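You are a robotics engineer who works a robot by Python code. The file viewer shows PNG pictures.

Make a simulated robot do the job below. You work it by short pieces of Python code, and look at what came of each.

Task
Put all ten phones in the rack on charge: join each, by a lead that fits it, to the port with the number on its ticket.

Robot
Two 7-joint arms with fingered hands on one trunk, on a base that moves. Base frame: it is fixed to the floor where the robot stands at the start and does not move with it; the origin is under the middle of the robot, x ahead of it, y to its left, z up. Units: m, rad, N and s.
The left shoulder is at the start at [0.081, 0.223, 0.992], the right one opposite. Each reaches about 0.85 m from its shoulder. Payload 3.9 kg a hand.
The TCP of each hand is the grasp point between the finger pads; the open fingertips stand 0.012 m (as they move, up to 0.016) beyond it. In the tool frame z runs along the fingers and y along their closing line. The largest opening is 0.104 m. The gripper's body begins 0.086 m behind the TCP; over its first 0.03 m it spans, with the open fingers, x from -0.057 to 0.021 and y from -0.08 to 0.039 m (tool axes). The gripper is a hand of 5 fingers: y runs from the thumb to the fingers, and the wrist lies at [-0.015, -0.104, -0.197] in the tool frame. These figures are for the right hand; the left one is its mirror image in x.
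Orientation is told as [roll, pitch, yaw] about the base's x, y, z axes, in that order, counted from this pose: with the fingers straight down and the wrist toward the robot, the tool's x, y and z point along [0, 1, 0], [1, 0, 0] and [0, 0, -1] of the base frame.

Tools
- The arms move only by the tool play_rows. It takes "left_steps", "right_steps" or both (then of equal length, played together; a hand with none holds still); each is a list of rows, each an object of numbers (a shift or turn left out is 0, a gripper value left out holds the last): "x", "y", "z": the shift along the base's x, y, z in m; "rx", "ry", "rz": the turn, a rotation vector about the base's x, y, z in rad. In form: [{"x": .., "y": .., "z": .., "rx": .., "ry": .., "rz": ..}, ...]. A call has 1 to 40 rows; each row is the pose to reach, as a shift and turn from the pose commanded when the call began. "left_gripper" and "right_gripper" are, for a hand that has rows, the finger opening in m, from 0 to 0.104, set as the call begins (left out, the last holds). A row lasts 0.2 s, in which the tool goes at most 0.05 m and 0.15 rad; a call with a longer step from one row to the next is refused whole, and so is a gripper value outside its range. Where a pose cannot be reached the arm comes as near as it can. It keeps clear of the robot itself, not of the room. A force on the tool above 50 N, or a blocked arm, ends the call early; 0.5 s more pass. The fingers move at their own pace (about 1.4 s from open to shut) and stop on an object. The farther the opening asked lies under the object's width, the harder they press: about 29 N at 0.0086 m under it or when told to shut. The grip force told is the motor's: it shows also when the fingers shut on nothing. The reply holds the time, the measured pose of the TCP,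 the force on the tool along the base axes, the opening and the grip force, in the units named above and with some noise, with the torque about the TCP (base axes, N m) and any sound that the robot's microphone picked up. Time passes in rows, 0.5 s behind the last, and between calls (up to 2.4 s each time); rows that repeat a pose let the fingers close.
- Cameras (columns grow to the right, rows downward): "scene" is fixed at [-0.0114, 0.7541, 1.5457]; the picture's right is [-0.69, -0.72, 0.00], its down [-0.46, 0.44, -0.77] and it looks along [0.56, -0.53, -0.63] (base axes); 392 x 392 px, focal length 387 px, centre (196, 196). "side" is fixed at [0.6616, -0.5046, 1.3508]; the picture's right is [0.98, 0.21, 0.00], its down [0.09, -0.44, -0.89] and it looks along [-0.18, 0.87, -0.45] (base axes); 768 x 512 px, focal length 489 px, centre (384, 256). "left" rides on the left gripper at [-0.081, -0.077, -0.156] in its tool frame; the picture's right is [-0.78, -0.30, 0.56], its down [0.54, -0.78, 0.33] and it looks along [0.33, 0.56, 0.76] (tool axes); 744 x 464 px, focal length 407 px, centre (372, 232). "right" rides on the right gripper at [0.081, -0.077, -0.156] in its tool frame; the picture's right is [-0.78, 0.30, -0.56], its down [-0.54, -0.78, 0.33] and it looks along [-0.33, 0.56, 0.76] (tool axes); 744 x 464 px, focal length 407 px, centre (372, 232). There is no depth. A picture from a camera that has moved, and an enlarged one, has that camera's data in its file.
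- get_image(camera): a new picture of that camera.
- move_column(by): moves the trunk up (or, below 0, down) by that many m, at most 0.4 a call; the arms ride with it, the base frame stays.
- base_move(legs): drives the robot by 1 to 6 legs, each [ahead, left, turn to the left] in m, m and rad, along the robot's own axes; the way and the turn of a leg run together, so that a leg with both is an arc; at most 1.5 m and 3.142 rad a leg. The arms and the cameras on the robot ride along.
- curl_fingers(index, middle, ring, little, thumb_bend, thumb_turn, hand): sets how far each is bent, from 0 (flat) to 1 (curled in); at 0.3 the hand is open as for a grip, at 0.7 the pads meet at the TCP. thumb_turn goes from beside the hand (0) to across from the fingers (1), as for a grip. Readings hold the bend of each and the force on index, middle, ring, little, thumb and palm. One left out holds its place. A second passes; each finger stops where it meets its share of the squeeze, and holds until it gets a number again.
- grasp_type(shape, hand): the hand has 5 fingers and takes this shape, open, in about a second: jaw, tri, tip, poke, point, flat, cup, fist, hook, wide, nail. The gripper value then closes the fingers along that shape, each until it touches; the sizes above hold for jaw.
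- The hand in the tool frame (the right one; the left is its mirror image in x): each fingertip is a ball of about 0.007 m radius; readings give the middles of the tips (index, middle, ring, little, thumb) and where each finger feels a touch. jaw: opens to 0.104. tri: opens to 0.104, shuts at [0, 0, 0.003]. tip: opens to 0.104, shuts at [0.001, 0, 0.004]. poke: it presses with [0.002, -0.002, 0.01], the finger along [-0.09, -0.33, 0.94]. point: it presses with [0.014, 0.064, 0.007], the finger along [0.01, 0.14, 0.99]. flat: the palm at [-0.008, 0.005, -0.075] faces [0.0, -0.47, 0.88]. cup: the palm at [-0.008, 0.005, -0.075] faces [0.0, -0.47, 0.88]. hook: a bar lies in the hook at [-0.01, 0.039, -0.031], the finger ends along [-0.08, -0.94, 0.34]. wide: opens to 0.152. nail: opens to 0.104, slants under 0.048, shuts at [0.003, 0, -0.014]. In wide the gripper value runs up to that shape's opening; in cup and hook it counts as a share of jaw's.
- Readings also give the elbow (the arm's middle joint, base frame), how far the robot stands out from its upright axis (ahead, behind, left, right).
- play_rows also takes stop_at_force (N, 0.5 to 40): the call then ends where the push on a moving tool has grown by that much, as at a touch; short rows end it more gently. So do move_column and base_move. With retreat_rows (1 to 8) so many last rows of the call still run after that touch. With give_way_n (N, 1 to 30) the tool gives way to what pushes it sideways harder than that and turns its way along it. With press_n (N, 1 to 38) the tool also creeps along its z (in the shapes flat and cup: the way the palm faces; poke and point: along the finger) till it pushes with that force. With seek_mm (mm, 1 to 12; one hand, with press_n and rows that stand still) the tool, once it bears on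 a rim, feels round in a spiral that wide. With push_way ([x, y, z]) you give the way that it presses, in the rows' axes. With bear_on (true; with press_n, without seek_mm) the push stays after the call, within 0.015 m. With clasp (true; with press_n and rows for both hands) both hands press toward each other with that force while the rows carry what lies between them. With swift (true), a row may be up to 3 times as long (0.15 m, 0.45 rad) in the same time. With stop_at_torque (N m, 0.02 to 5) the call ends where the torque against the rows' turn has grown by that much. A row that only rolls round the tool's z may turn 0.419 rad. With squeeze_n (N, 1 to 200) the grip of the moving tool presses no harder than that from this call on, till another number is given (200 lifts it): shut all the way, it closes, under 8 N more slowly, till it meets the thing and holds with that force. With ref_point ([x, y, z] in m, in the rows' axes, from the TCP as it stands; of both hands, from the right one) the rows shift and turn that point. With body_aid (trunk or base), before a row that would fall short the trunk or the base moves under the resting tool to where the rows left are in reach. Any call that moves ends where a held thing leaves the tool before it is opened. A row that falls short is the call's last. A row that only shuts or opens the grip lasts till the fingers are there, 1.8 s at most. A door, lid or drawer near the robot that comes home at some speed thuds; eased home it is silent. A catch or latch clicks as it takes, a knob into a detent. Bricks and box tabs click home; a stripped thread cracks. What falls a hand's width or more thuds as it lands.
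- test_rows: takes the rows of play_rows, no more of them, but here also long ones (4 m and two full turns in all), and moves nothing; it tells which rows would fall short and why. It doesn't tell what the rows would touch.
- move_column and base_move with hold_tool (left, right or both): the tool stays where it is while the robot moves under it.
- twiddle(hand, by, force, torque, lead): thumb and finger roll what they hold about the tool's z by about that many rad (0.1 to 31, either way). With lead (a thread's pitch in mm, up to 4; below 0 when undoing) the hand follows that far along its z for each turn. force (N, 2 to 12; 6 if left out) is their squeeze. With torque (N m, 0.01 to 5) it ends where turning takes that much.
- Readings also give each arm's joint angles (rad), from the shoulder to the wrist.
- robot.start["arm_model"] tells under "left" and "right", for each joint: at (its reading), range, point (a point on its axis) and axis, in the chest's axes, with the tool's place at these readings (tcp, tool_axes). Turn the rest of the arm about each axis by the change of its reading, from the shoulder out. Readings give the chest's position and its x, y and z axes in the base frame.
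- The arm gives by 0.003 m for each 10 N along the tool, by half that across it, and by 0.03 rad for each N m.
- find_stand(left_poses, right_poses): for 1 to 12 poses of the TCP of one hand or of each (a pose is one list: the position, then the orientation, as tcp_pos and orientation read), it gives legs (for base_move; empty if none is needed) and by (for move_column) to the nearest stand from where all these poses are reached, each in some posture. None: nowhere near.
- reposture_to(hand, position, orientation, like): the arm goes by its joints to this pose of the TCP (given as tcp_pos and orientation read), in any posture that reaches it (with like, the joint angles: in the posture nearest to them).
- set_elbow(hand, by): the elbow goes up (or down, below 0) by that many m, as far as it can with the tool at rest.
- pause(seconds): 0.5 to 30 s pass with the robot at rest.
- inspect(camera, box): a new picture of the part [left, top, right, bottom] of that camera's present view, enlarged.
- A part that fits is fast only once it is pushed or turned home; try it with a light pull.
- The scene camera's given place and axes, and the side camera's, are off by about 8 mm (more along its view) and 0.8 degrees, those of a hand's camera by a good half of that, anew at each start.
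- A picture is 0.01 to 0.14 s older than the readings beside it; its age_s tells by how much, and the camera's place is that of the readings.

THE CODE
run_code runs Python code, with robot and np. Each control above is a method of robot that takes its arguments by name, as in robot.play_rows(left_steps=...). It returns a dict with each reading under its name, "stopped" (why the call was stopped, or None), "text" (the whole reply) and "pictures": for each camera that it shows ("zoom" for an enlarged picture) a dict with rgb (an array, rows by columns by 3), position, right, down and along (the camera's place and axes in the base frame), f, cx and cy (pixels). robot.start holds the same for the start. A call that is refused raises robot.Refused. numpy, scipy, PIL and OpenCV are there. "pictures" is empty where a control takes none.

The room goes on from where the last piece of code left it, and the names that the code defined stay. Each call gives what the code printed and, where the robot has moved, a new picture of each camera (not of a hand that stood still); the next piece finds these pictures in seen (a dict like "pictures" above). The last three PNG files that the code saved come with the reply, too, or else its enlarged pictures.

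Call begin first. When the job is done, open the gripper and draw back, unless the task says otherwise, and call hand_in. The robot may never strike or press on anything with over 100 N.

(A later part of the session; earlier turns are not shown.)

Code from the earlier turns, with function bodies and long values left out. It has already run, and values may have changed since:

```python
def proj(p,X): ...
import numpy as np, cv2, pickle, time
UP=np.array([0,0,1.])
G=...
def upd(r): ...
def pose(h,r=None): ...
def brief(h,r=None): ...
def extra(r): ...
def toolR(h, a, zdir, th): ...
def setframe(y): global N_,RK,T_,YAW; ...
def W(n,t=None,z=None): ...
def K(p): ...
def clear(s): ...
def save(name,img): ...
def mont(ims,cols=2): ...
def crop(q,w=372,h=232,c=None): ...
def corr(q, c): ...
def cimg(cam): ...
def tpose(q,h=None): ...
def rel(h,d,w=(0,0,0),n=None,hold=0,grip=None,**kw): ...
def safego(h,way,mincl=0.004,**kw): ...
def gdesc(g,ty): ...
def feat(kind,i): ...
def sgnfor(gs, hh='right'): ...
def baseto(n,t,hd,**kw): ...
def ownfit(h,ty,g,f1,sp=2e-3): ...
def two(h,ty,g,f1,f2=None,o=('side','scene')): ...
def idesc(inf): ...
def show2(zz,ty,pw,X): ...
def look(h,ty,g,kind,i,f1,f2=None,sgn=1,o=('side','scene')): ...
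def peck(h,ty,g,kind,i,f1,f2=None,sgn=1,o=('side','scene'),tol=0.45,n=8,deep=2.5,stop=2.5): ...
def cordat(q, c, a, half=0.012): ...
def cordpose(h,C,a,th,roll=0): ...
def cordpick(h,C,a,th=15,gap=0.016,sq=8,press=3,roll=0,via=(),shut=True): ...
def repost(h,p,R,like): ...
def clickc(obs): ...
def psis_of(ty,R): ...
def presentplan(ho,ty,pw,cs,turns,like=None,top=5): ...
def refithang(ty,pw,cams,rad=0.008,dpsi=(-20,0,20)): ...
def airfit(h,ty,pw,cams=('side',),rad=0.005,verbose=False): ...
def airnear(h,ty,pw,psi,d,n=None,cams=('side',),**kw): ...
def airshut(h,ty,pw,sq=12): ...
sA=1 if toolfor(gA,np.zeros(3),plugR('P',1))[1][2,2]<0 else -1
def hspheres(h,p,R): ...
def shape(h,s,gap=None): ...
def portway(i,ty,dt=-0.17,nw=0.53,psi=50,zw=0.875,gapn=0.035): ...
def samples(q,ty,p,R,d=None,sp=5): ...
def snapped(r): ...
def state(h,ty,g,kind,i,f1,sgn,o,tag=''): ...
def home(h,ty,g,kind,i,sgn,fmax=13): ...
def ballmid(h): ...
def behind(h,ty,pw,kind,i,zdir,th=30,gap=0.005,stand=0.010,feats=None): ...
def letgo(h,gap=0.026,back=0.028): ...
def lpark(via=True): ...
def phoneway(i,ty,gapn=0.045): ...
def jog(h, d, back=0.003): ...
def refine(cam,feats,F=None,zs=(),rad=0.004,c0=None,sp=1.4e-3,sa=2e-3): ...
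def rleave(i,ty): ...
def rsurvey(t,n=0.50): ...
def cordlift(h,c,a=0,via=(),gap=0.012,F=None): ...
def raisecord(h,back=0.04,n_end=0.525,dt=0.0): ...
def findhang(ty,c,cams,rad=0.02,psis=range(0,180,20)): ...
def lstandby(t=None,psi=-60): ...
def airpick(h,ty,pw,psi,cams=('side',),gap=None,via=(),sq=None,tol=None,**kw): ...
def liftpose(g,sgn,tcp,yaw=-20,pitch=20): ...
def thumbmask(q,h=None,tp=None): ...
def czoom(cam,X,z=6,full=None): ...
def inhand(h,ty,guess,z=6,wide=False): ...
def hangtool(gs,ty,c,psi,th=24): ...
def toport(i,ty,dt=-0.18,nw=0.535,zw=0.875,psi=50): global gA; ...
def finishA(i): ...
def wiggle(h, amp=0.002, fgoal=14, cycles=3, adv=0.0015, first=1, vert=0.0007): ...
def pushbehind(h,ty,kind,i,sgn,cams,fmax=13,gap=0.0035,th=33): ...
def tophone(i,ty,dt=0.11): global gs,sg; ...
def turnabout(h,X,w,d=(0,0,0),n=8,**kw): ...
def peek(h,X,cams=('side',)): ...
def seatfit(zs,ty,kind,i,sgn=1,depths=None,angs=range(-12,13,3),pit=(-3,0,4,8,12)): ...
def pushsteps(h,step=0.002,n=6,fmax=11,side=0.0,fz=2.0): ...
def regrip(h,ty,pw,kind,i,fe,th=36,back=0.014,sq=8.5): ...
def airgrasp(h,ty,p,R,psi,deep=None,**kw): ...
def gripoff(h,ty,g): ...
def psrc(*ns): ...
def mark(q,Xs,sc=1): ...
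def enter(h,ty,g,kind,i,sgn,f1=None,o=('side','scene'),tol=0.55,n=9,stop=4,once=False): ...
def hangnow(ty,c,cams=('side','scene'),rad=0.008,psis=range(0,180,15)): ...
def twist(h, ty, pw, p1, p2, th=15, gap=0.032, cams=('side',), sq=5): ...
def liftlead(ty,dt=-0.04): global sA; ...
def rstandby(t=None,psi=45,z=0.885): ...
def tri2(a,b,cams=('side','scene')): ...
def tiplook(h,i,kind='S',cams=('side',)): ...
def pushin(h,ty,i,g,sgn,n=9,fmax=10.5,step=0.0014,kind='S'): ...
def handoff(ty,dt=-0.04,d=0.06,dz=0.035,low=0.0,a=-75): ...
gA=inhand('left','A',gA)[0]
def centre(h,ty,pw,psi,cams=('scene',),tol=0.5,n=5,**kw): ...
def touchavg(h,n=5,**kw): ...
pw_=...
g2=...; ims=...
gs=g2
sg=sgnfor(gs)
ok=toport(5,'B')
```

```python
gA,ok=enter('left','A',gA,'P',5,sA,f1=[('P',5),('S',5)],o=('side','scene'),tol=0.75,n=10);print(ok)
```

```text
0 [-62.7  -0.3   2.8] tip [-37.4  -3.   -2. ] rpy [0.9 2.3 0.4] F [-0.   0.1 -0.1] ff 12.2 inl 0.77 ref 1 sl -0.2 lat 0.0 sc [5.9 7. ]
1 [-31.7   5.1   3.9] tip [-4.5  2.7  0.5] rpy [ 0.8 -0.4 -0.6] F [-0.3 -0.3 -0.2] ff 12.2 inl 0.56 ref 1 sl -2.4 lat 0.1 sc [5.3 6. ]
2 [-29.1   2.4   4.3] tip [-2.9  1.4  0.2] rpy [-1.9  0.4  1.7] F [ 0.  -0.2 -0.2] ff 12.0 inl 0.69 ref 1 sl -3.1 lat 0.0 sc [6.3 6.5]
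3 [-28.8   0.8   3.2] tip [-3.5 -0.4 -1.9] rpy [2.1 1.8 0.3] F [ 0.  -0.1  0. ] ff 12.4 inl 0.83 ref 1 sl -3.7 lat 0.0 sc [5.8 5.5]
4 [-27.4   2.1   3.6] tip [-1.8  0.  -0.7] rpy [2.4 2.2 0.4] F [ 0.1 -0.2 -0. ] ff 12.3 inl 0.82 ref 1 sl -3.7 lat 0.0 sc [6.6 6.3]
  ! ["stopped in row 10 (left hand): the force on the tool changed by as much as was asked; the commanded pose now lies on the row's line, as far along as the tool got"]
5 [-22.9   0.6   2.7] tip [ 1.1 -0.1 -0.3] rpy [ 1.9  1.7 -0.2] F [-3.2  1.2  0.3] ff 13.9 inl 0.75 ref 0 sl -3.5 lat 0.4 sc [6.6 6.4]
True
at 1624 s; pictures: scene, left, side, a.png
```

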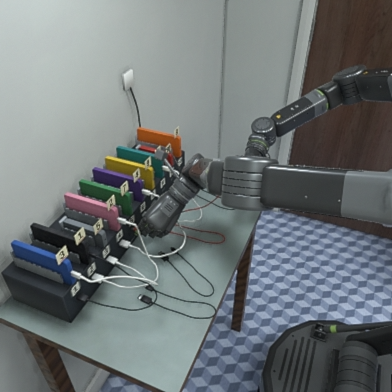

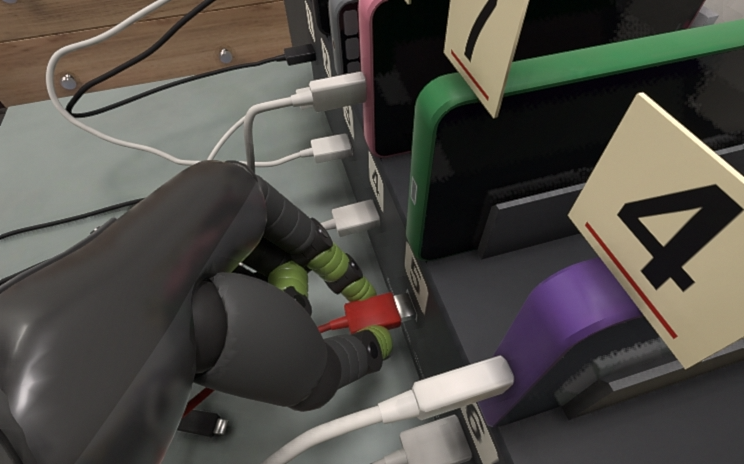

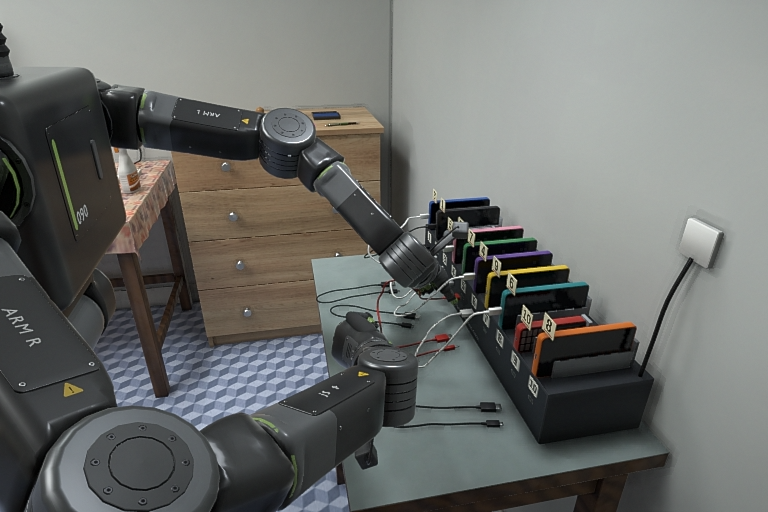

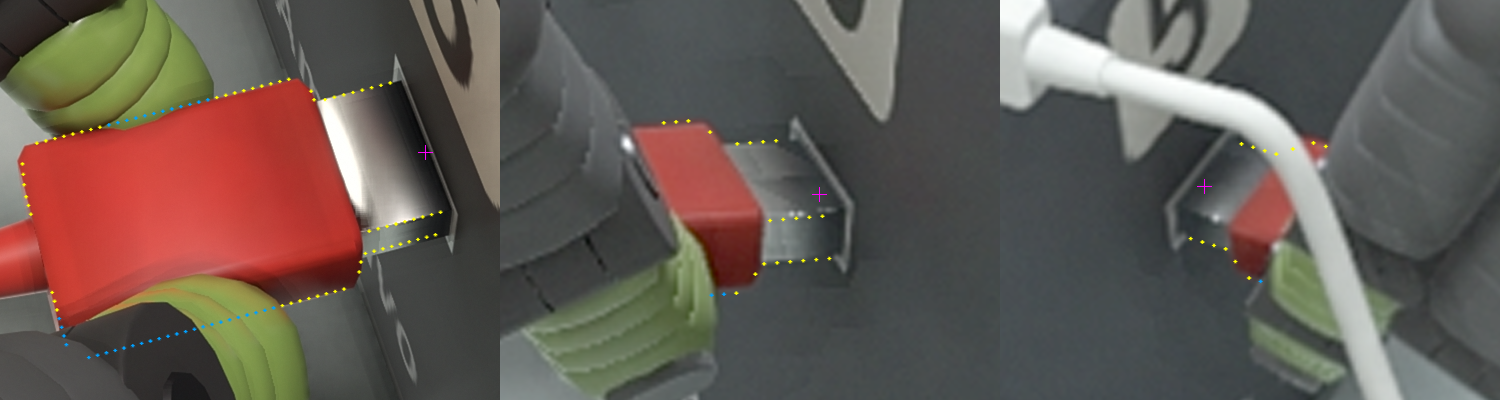

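```python
ok=finishA(5);print(brief('right'))
```

```text
! ["stopped in row 20 (left hand): the force on the tool changed by as much as was asked; the commanded pose now lies on the row's line, as far along as the tool got"]
left p=[0.6288 0.351  0.8342] o=[-0.601 -0.026  1.995] F=[-5.5, -2.1, 0.4] gap=0.007 grip=11.6 ff=[13.1, 0.0, 0.1, 0.0, 12.7, 0.1] q=[1.419, -0.012, -2.119, 0.887, -2.192, 1.419, -0.169] stop=stopped in row 20 (left hand): the force on the tool changed by as much as was asked; the commanded pose now lies on the row's line, as far along as the tool got [[-0.001, 0.0109, 0.0046], [-0.0007, -0.0139, 0.0025]]
seated? tip n,t,z [ 5.5 -0.3 -0.1]  roll,pitchdown,yaw [-2.4  0.7 -0.2] of 9 inl 0.67 score 13.5
off [-3.5  0.5 -0.6]
gap 0.0028 [1.1, 1.1] [[-0.0012, 0.0061, 0.0038], [-0.0011, -0.0094, 0.0029]]
  ! ["stopped in row 7 (left hand): the force on the tool changed by as much as was asked; the commanded pose now lies on the row's line, as far along as the tool got"]
balls at [-34.2  -0.1   1.2] True [[-0.0036, 0.0044, 0.0069], None, None, None, [0.0027, -0.0036, 0.0053]]
   push [-8.9  1.2  0.6] [8.0, 1.3]
   push [-12.5   1.7   0.9] [11.7, 1.8]
  ! ['heard: snap']
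   wig 0 [-13.    1.5   0.9] [13.5, 1.0]
snap True
seated? tip n,t,z [ 9.5 -0.1 -0. ]  roll,pitchdown,yaw [-2.8 -0.8 -0.6] of 9 inl 0.70 score 13.3
right p=[0.5306 0.1091 0.8793] o=[-1.152  0.     2.845] F=[-0.7, -1.1, -0.1] gap=0.0034 grip=7.2 ff=[7.1, 0.0, 0.0, 0.1, 7.0, 0.0] q=[1.031, 0.857, -1.501, 1.618, -0.524, 0.693, 0.138] stop=None
at 1652 s; pictures: scene, left, side, a.png
```

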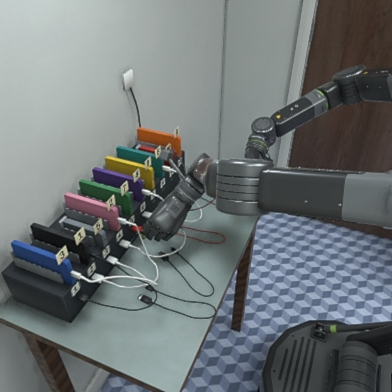

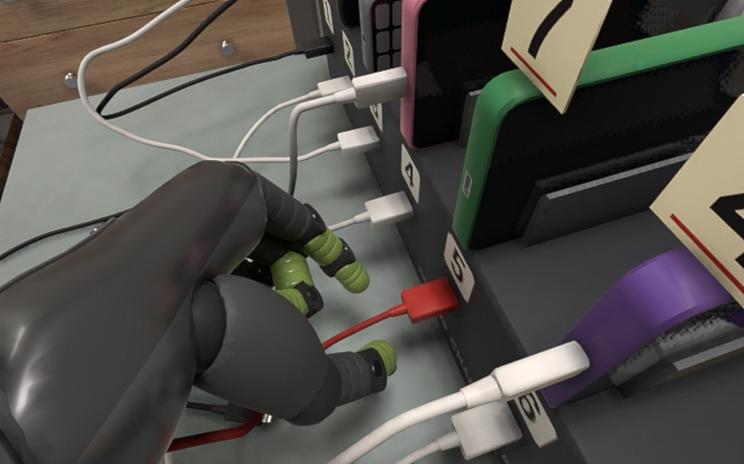

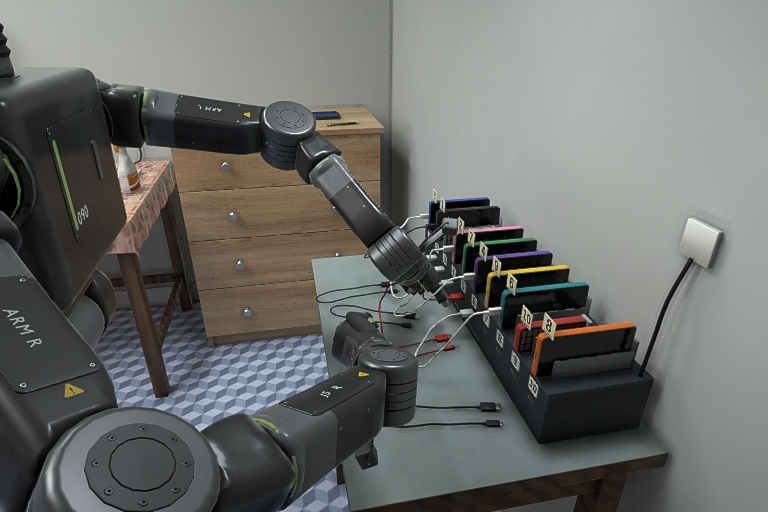

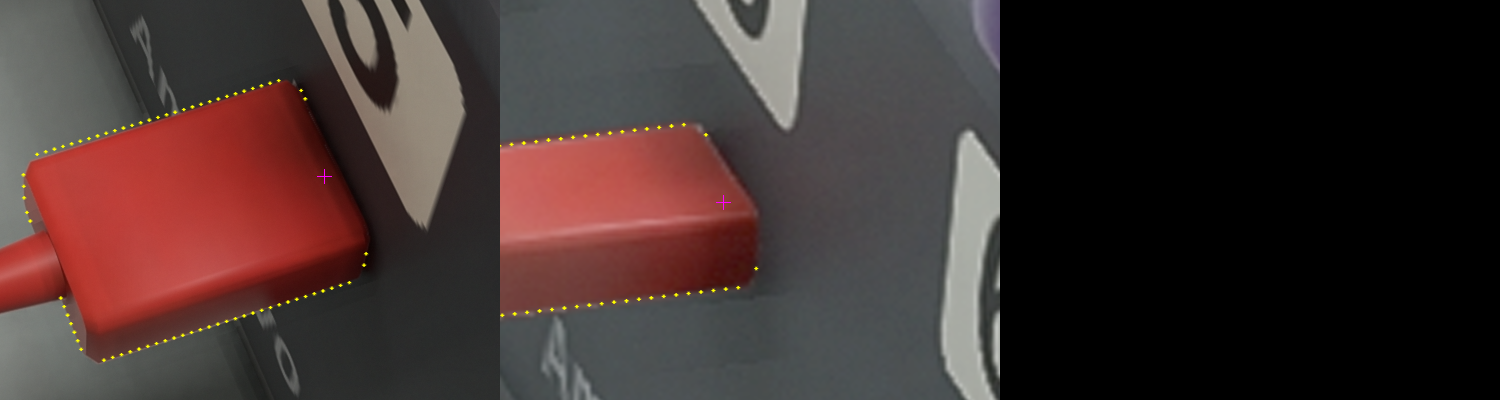

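```python
r=lpark();print(brief('left'))
p,R=pose('right');r=safego('right',[(p+W(-0.005,0.03,0.045),R)],hold=0)
baseto(0.075,0.16,0);print(brief('right'),np.round(K(pose('right')[0]),3))
ok=tophone(3,'B');print(ok,gripoff('right','B',gs))
```

```text
left p=[0.3722 0.401  1.0574] o=[-0.436  0.008  1.336] F=[0.0, 0.4, 0.1] gap=0.0258 grip=0.1 ff=[0.1, 0.1, 0.0, 0.0, 0.0, 0.0] q=[2.175, 1.115, -2.107, 2.379, -2.164, 1.456, -0.771] stop=None
base [ 0.075  0.168 -0.141] None []
right p=[0.4339 0.3283 0.9262] o=[-1.15   0.004  2.839] F=[0.2, 0.5, -0.3] gap=0.0026 grip=7.6 ff=[6.9, 0.0, 0.1, 0.0, 7.0, 0.1] q=[1.145, 0.846, -1.541, 1.73, -0.572, 0.606, 0.298] stop=None [0.528 0.131 0.926]
base [ 0.076  0.302 -0.141] None []
c(tool) [ 0.9 -0.7  6.8] axis [0.837 0.022 0.546] y [-0.54  -0.127  0.832] 0.98
sim maxerr 0.000 minmarg 0.37 clear 0.005 other 0.182 [ 1.54 -0.03 -2.09  0.97 -2.16  1.57 -0.27]
right p=[0.5401 0.4451 0.9032] o=[ 0.57  -0.127 -1.143] F=[-0.4, -0.8, -0.3] gap=0.0031 grip=7.5 ff=[7.0, 0.0, 0.0, 0.0, 6.9, 0.0] q=[1.611, 0.03, -2.143, 1.236, -2.1, 1.637, -0.099] stop=None
c(tool) [ 0.8 -0.6  6.8] axis [ 0.909 -0.068  0.412] y [-0.416 -0.065  0.907] 0.89 tip n,t,z [-35.6   3.8   1. ]  roll,pitchdown,yaw [-3.7 -7.7  5.8]
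True pinch 13.0 mm behind the front, plug 2.7 mm outward, theta 24, yaw -4
at 1671 s; pictures: scene, right, left, side, 3747_zoom.png, 3752_zoom.png
```

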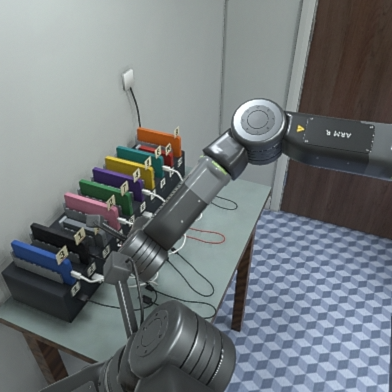

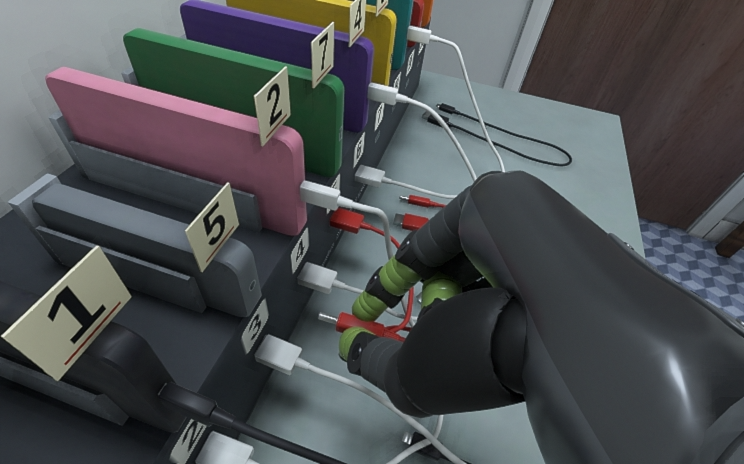

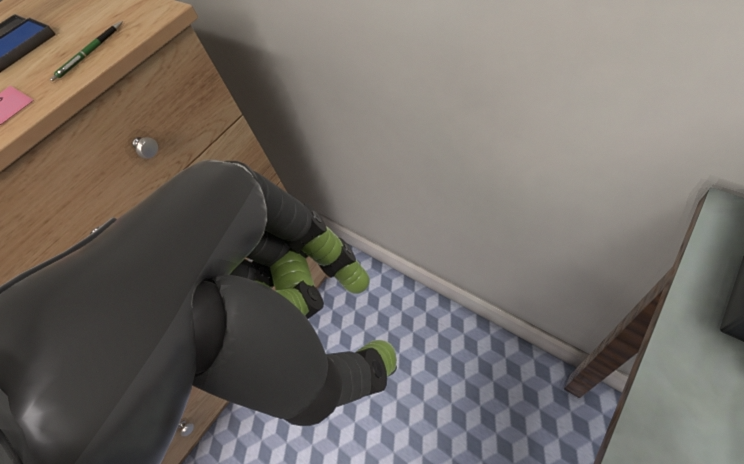

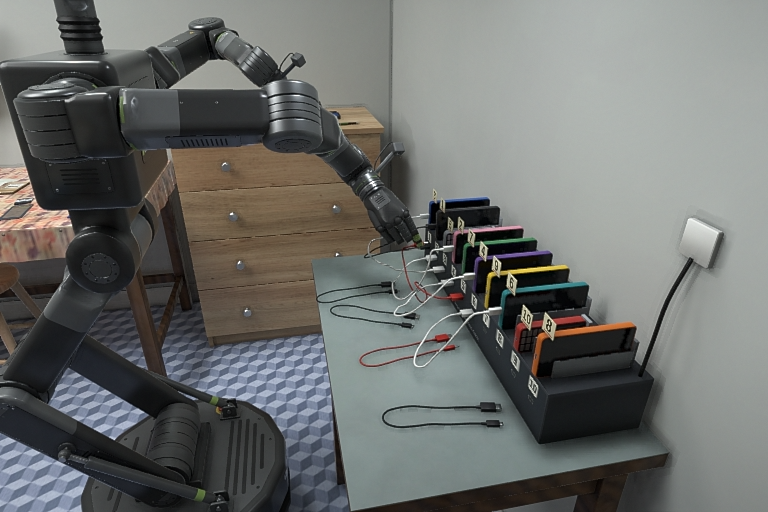

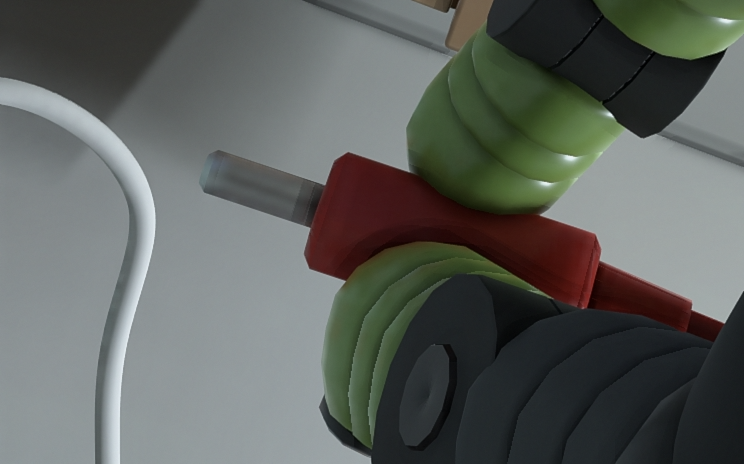

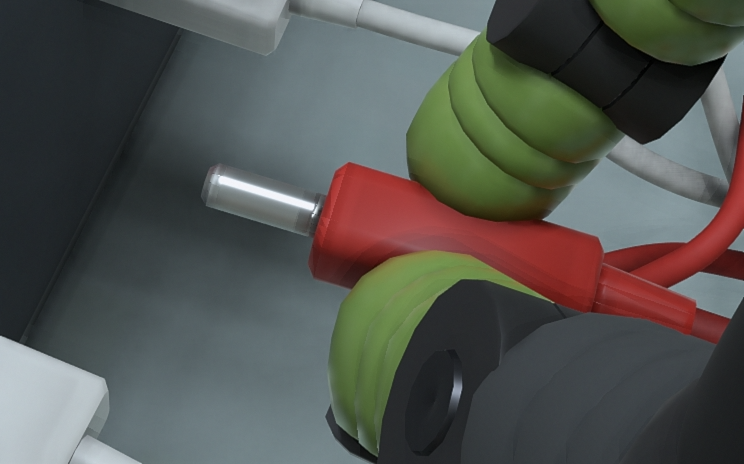

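```python
psrc('ownfit','fitplug')
f1=[('S',3),('S',5),('P',7)]
pw,gs,e,w,F,inf=state('right','B',gs,'S',3,f1,sg,('side',));show2(G.last[2],'B',pw,feat('S',3))
```

```text
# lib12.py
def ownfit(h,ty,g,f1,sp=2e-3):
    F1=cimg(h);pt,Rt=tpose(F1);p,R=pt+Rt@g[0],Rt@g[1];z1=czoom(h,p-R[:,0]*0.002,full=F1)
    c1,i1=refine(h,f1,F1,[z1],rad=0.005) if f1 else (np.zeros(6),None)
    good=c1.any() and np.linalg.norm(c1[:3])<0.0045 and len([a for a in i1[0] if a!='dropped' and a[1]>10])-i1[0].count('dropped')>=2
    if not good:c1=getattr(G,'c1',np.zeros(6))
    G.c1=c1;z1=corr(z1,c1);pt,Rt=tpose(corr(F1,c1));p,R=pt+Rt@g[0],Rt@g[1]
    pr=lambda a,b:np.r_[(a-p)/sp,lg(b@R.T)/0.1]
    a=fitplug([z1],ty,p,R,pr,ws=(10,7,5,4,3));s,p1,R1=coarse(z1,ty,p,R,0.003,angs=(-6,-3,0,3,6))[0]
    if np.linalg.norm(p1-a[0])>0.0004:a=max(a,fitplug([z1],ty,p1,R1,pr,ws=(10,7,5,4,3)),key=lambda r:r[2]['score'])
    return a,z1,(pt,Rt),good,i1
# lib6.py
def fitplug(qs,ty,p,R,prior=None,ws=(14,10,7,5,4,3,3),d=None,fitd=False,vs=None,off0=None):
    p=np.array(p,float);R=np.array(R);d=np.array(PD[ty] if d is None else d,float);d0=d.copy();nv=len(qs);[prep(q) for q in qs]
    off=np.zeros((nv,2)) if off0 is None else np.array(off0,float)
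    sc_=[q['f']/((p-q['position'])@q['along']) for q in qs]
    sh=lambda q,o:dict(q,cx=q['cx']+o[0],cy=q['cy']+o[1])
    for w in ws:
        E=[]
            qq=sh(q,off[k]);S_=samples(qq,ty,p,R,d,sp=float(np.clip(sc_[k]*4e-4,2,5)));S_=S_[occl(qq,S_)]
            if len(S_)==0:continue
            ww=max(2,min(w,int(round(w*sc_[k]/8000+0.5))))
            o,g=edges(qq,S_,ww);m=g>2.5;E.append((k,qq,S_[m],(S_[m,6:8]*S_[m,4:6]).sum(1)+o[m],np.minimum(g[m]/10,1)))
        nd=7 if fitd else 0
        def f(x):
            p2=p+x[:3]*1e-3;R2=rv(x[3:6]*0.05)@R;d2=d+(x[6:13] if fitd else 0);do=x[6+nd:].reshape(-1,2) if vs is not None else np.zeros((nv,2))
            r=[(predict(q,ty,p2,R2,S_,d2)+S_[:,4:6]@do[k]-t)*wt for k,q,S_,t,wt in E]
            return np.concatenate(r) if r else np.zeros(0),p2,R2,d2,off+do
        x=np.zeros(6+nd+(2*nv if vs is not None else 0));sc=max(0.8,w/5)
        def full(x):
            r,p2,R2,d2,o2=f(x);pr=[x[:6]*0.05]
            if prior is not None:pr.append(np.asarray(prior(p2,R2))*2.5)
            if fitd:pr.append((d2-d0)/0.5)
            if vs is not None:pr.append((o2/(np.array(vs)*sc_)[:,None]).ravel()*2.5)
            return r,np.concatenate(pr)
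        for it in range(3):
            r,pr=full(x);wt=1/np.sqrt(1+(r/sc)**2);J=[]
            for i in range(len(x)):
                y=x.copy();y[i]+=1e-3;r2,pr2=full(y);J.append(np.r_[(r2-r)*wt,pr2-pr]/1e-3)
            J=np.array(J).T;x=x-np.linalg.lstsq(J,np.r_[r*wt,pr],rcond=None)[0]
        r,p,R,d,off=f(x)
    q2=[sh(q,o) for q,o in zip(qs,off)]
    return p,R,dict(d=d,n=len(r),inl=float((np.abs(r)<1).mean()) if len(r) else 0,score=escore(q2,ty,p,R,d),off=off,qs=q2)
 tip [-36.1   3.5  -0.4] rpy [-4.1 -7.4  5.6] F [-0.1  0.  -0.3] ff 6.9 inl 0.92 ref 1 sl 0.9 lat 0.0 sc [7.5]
at 1671 s; pictures: scene, side, a.png
```

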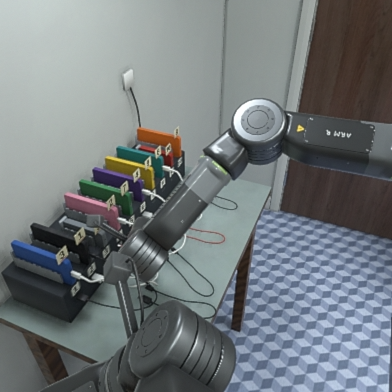

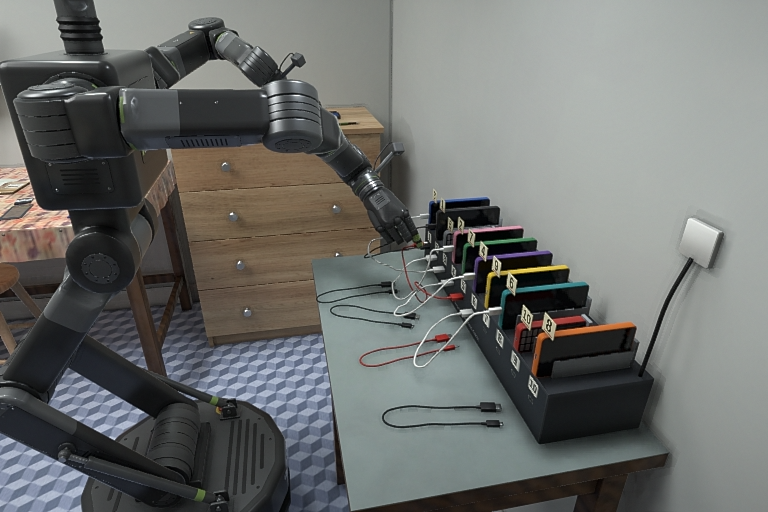

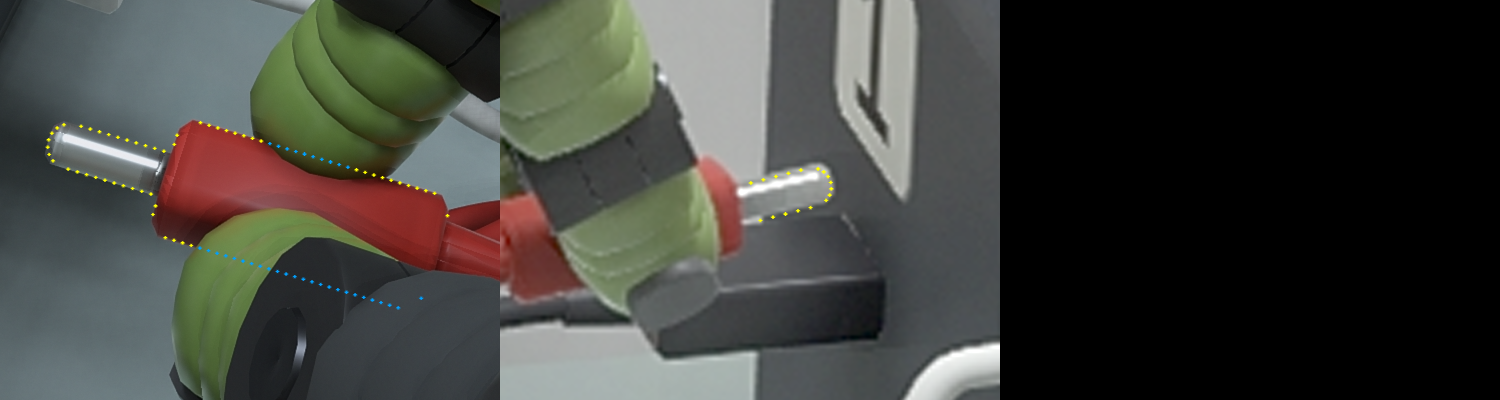

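```python
gs,ok=enter('right','B',gs,'S',3,sg,f1=f1,o=('side',),once=True,tol=0.6,stop=3);print(ok,gripoff('right','B',gs))
```

```text
0 [-59.6   0.9   4.1] tip [-36.    3.4  -0.4] rpy [-4.1 -7.3  5.5] F [-0.1 -0.1 -0.2] ff 7.1 inl 0.94 ref 1 sl 1.1 lat 0.0 sc [7.5]
1 [-30.1  -0.8   9.2] tip [-7.4 -0.2  2.1] rpy [ 0.2 -0.3  0.3] F [ 0.  -0.  -0.4] ff 7.0 inl 0.95 ref 1 sl 0.3 lat 0.0 sc [7.5]
2 [-26.2   0.3   7.1] tip [-2.8  0.3  0.7] rpy [ 1.  -0.1  0.3] F [-0.3 -0.2 -0.1] ff 6.6 inl 0.92 ref 1 sl 1.5 lat 0.0 sc [7.3]
3 [-25.7  -0.9   4.9] tip [-3.2  0.9 -1.4] rpy [1.  2.3 2.7] F [-0.1 -0.4  0. ] ff 7.4 inl 0.93 ref 1 sl 1.5 lat 0.0 sc [7.3]
4 [-26.6  -0.7   7.5] tip [-3.9  0.3  1.3] rpy [ 0.6 -0.1 -0.6] F [-0.2 -0.1 -0.2] ff 7.3 inl 0.97 ref 1 sl 0.3 lat 0.0 sc [7.4]
5 [-25.6  -0.9   6.3] tip [-1.9 -2.7  1.2] rpy [ 0.9 -0.9 -4.7] F [-0.2 -0.2  0.1] ff 7.1 inl 0.91 ref 1 sl 0.1 lat 0.0 sc [7.4]
6 [-27.1  -0.3   5.2] tip [-4.4  0.9 -0.6] rpy [0.  0.4 1.1] F [-0.2  0.  -0.2] ff 7.2 inl 0.96 ref 1 sl 0.2 lat 0.0 sc [7.4]
7 [-25.8   0.5   4.2] tip [-3.8  1.5 -1.9] rpy [-1.3  1.5  3.3] F [-0.1 -0.  -0.1] ff 7.1 inl 0.96 ref 1 sl -0.2 lat 0.0 sc [7.4]
8 [-27.4  -1.1   6. ] tip [-4.  -0.5 -0. ] rpy [ 1.   0.2 -0.7] F [-0.2  0.   0. ] ff 7.2 inl 0.95 ref 1 sl -0.7 lat 0.0 sc [7.4]
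False pinch 13.0 mm behind the front, plug 3.5 mm outward, theta 28, yaw -4
at 1693 s; pictures: scene, right, side, a.png
```

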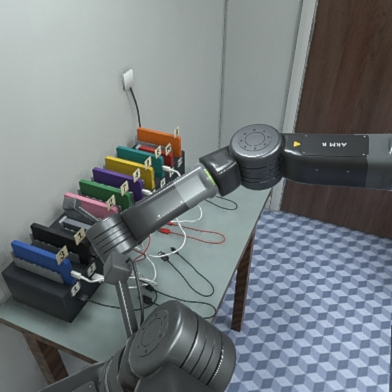

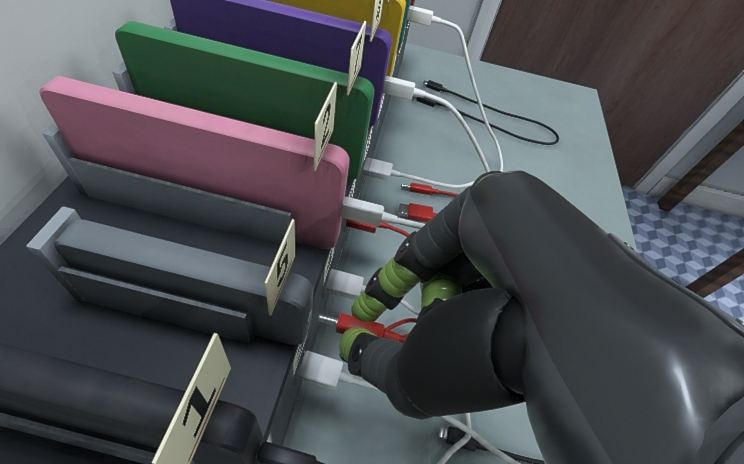

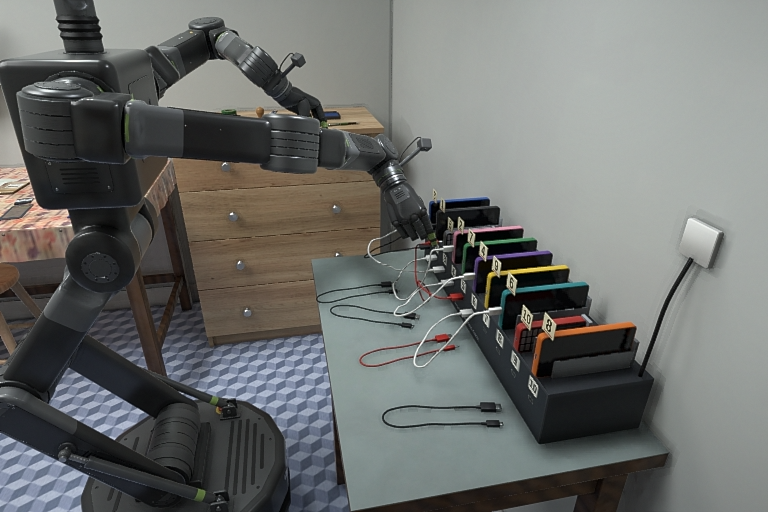

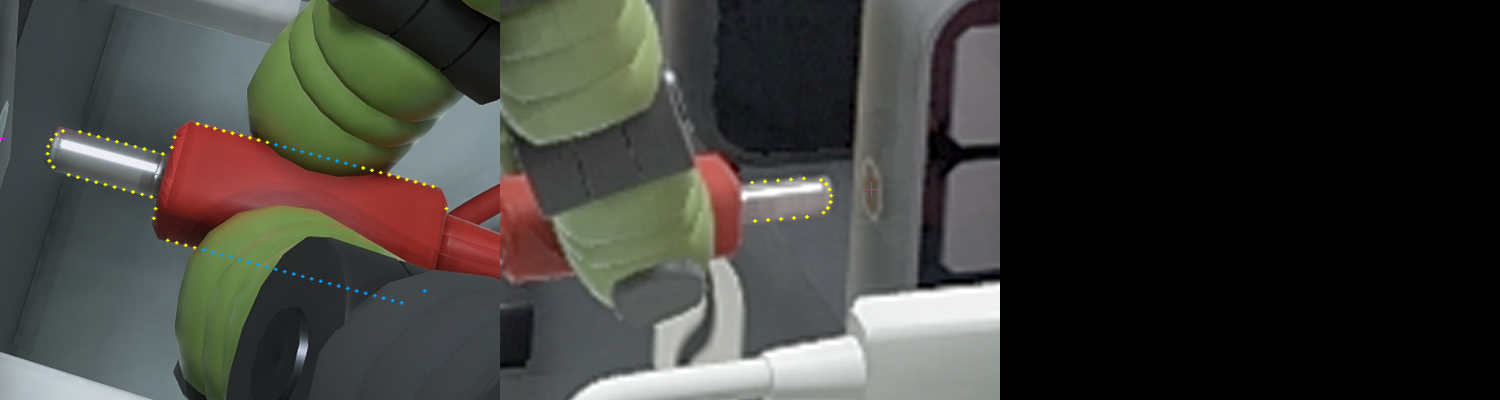

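```python
X=feat('S',3);z1=G.last[2][0];u,v=proj(z1,X);im=mark(z1,[X],2);u=int(u*2);v=int(v*2);a=im[max(v-200,0):v+200,max(u-200,0):u+300]
r=rel('right',-N_*0.02,n=5,hold=1)
F1=cimg('right');z=czoom('right',X,full=F1);c1,i1=refine('right',[('S',3),('S',5),('P',7),('S',7)],F1,[z]);print(i1)
c2,i2=refine('right',[('S',5),('P',7),('S',7)],F1,[z]);print(i2)
u,v=proj(z,X);u=int(u*2);v=int(v*2)
save('a.png',mont([cv2.resize(a,(500,400))]+[mark(corr(z,c),[X],2)[v-200:v+200,u-250:u+250] for c in (np.zeros(6),c2)],3))
```

```text
([('S5', 39, [-6.6, -9.4]), ('P7', 32, [-6.9, -6.3]), ('S7', 42, [-5.9, -8.9])], 0.8, [0.1, 0.7, 0.7, -0.3, 2.1, 0.2], [])
([('S5', 40, [-6.7, -9.4]), ('P7', 33, [-6.9, -6.3]), ('S7', 43, [-5.7, -10.0])], 0.8, [0.0, 0.6, 1.2, -0.4, 2.2, 0.3], [])
at 1694 s; pictures: scene, right, side, a.png
```

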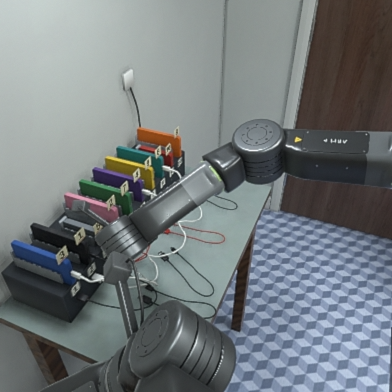

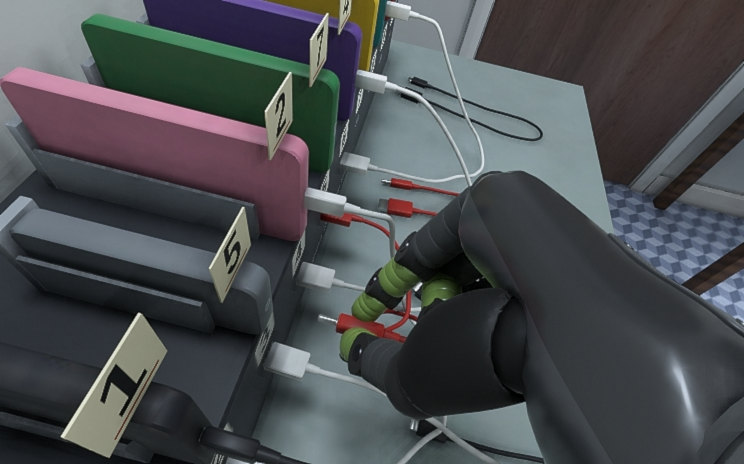

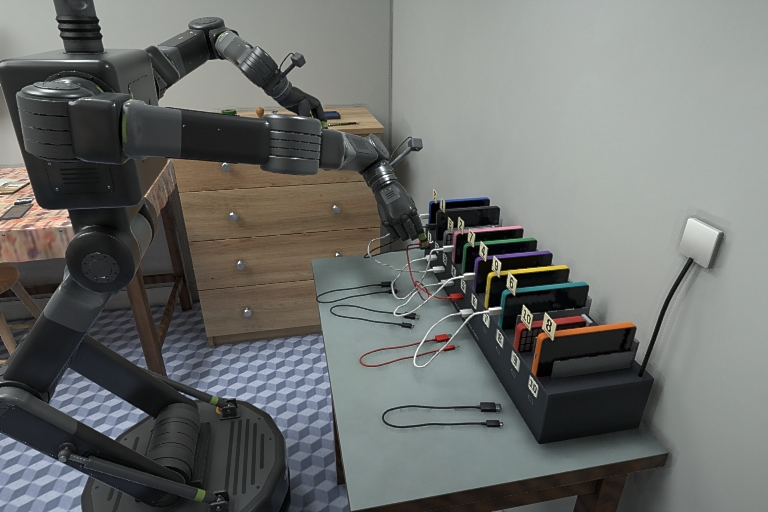

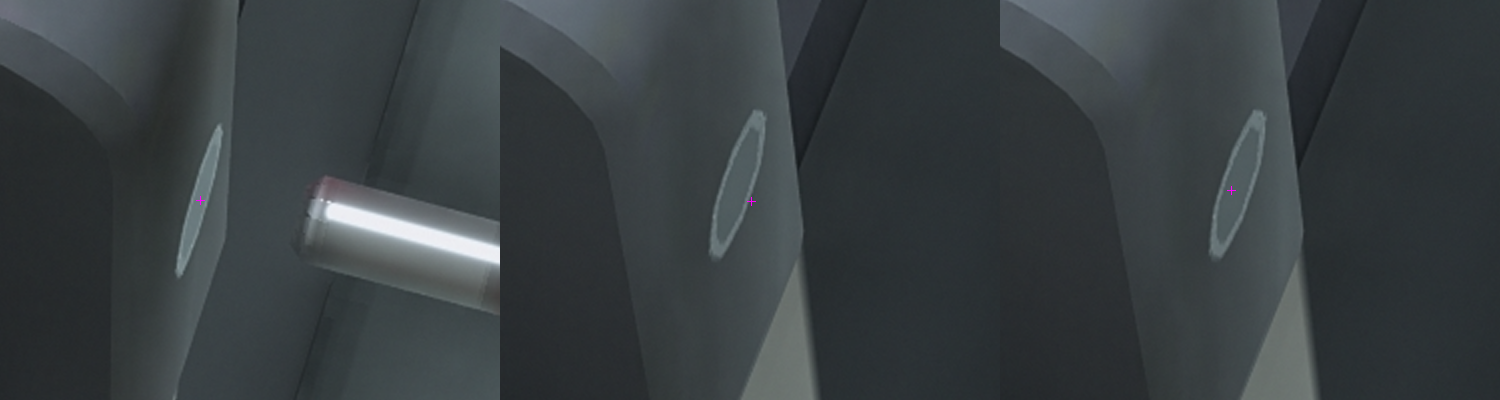

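```python
f1=[('S',3),('S',5),('P',7),('S',7)]
gs,ok=enter('right','B',gs,'S',3,sg,f1=f1,o=('side',),once=True,tol=0.85,stop=3,n=12);print(ok,gripoff('right','B',gs))
```

```text
0 [-47.6  -1.2   5.5] tip [-24.4  -0.4   0.2] rpy [ 1.7 -0.5 -0.4] F [ 0.1 -0.1 -0. ] ff 7.3 inl 0.90 ref 1 sl -0.6 lat 0.0 sc [7.5]
1 [-27.9  -1.    5. ] tip [-5.4 -2.2  0.4] rpy [-0.6 -0.1 -4.2] F [-0.1 -0.   0.2] ff 7.2 inl 0.89 ref 1 sl 0.3 lat 0.0 sc [7.5]
2 [-25.4   0.7   7.6] tip [-3.1  1.8 -0.4] rpy [-1.7  3.4  0.5] F [-0.1 -0.  -0.2] ff 7.1 inl 0.97 ref 1 sl -1.0 lat 0.0 sc [7.2]
3 [-27.1  -0.5   4.4] tip [-4.2 -0.2 -0.3] rpy [0.4 1.  0.1] F [-0.   0.  -0.2] ff 7.1 inl 0.87 ref 1 sl -1.7 lat 0.0 sc [7.4]
4 [-19.2  -2.5   5.4] tip [1.7 0.4 1. ] rpy [ 1.1 -0.5  2.4] F [-1.8  0.2  0.5] ff 7.5 inl 0.86 ref 1 sl -2.4 lat 0.0 sc [7.4]
True pinch 12.7 mm behind the front, plug 3.4 mm outward, theta 30, yaw -3
at 1707 s; pictures: scene, right, side, a.png
```

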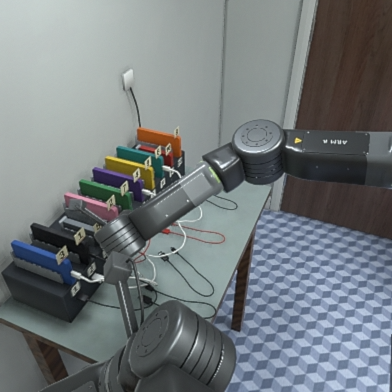

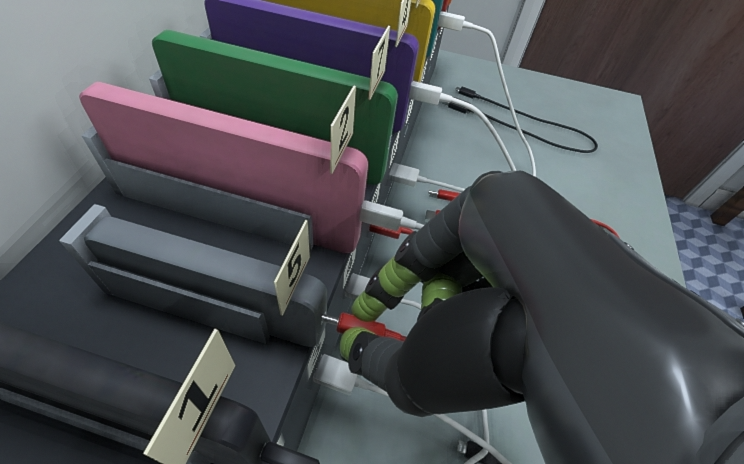

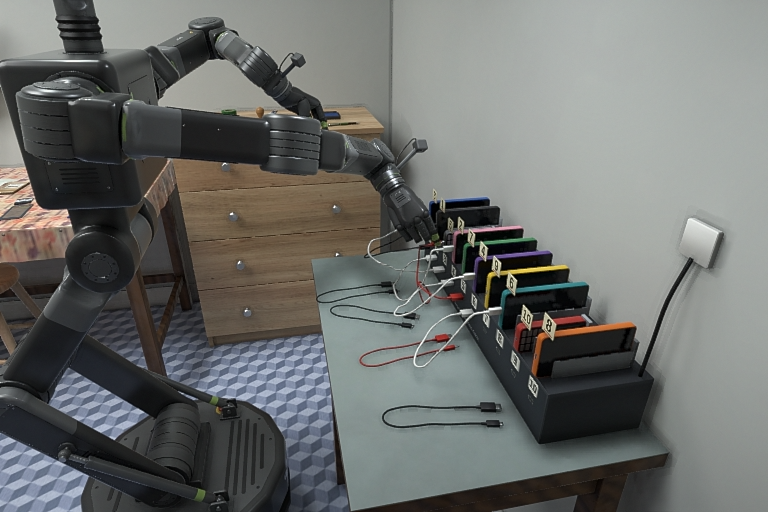

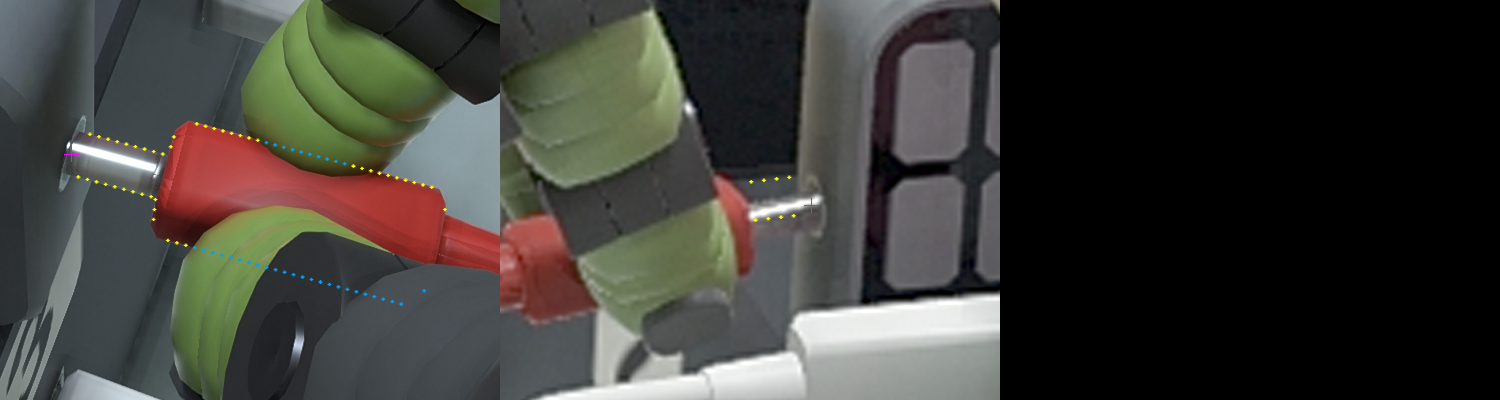

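```python
def sideview(i,cam='side',k=5):
    X=feat('S',i);q=czoom(cam,X-N_*0.012);u,v=proj(q,X-N_*0.012);im=mark(q,[X,X-N_*0.01,X-N_*0.02,X-N_*0.03,X-N_*0.04],k);u=int(u*k);v=int(v*k)
    return (255*(im[v-175:v+175,u-450:u+300]/255.)**0.75).astype(np.uint8)
ims=[sideview(3)]
r=rel('right',W(0.0006,0,0.0018),n=4,hold=2);print(np.round(K(np.array(r['right_mean force'])),1));ims.append(sideview(3))
r=rel('right',W(0.0014,0,0.0),n=4,hold=2);print(np.round(K(np.array(r['right_mean force'])),1));ims.append(sideview(3))
ims.append(crop(czoom('right',X-N_*0.012),744,350));save('a.png',mont([cv2.resize(i,(750,350)) for i in ims],2))
```

```text
[-2.7  0.1 -0.1]
[-4.  -0.1  0.1]
at 1710 s; pictures: scene, right, side, a.png
```

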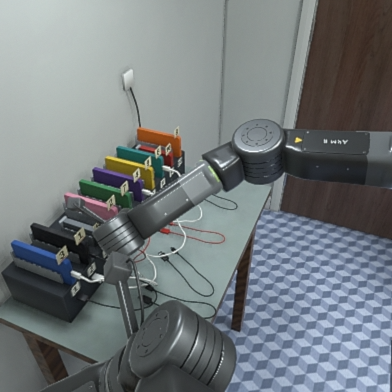

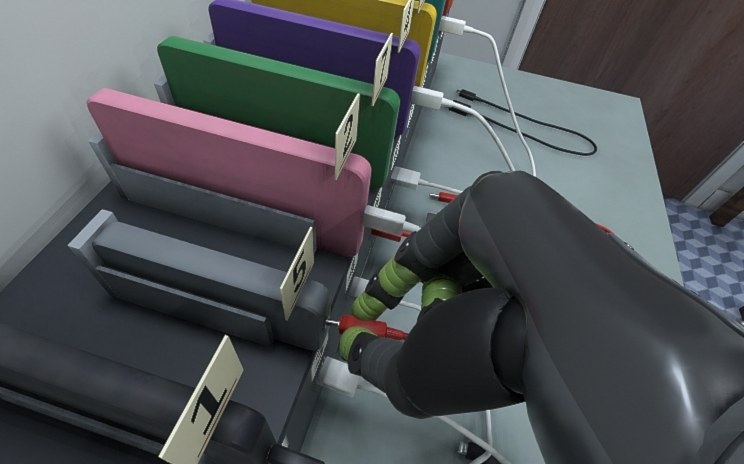

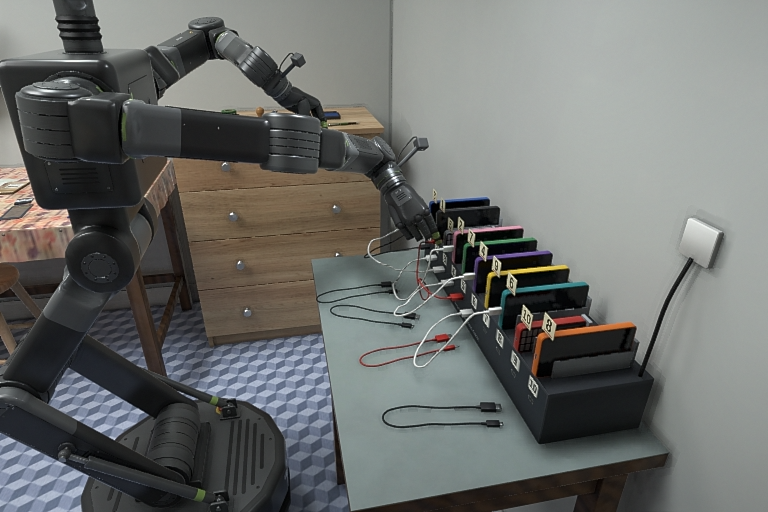

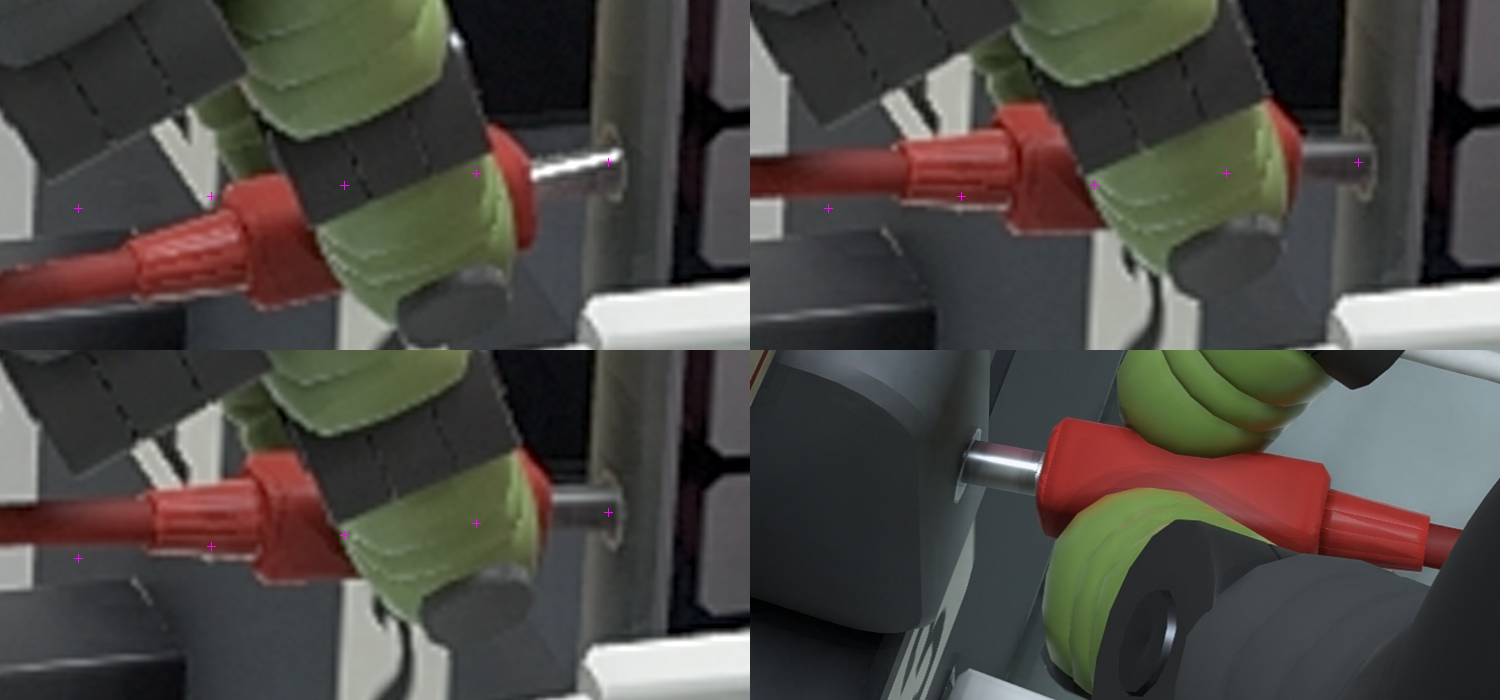

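```python
ims=[]
for k in range(3):
    r=rel('right',W(0.0015,0,-0.0007 if k==0 else 0),n=4,hold=2);F=K(np.array(r['right_mean force']));print(np.round(F,1),r['right_finger forces'][::4],extra(r))
    ims+=[sideview(3),crop(czoom('right',X-N_*0.012),744,350)]
    if snapped(r) or F[0]<-8.5 or abs(F[2])>2:break
save('a.png',mont([cv2.resize(i,(750,350)) for i in ims],2))
```

```text
[-5.  -0.2  0.1] [7.6, 7.8] []
[-5.6  0.1  0.5] [7.6, 7.9] []
[-6.5  0.3  0.8] [7.3, 8.2] []
at 1714 s; pictures: scene, side, a.png
```

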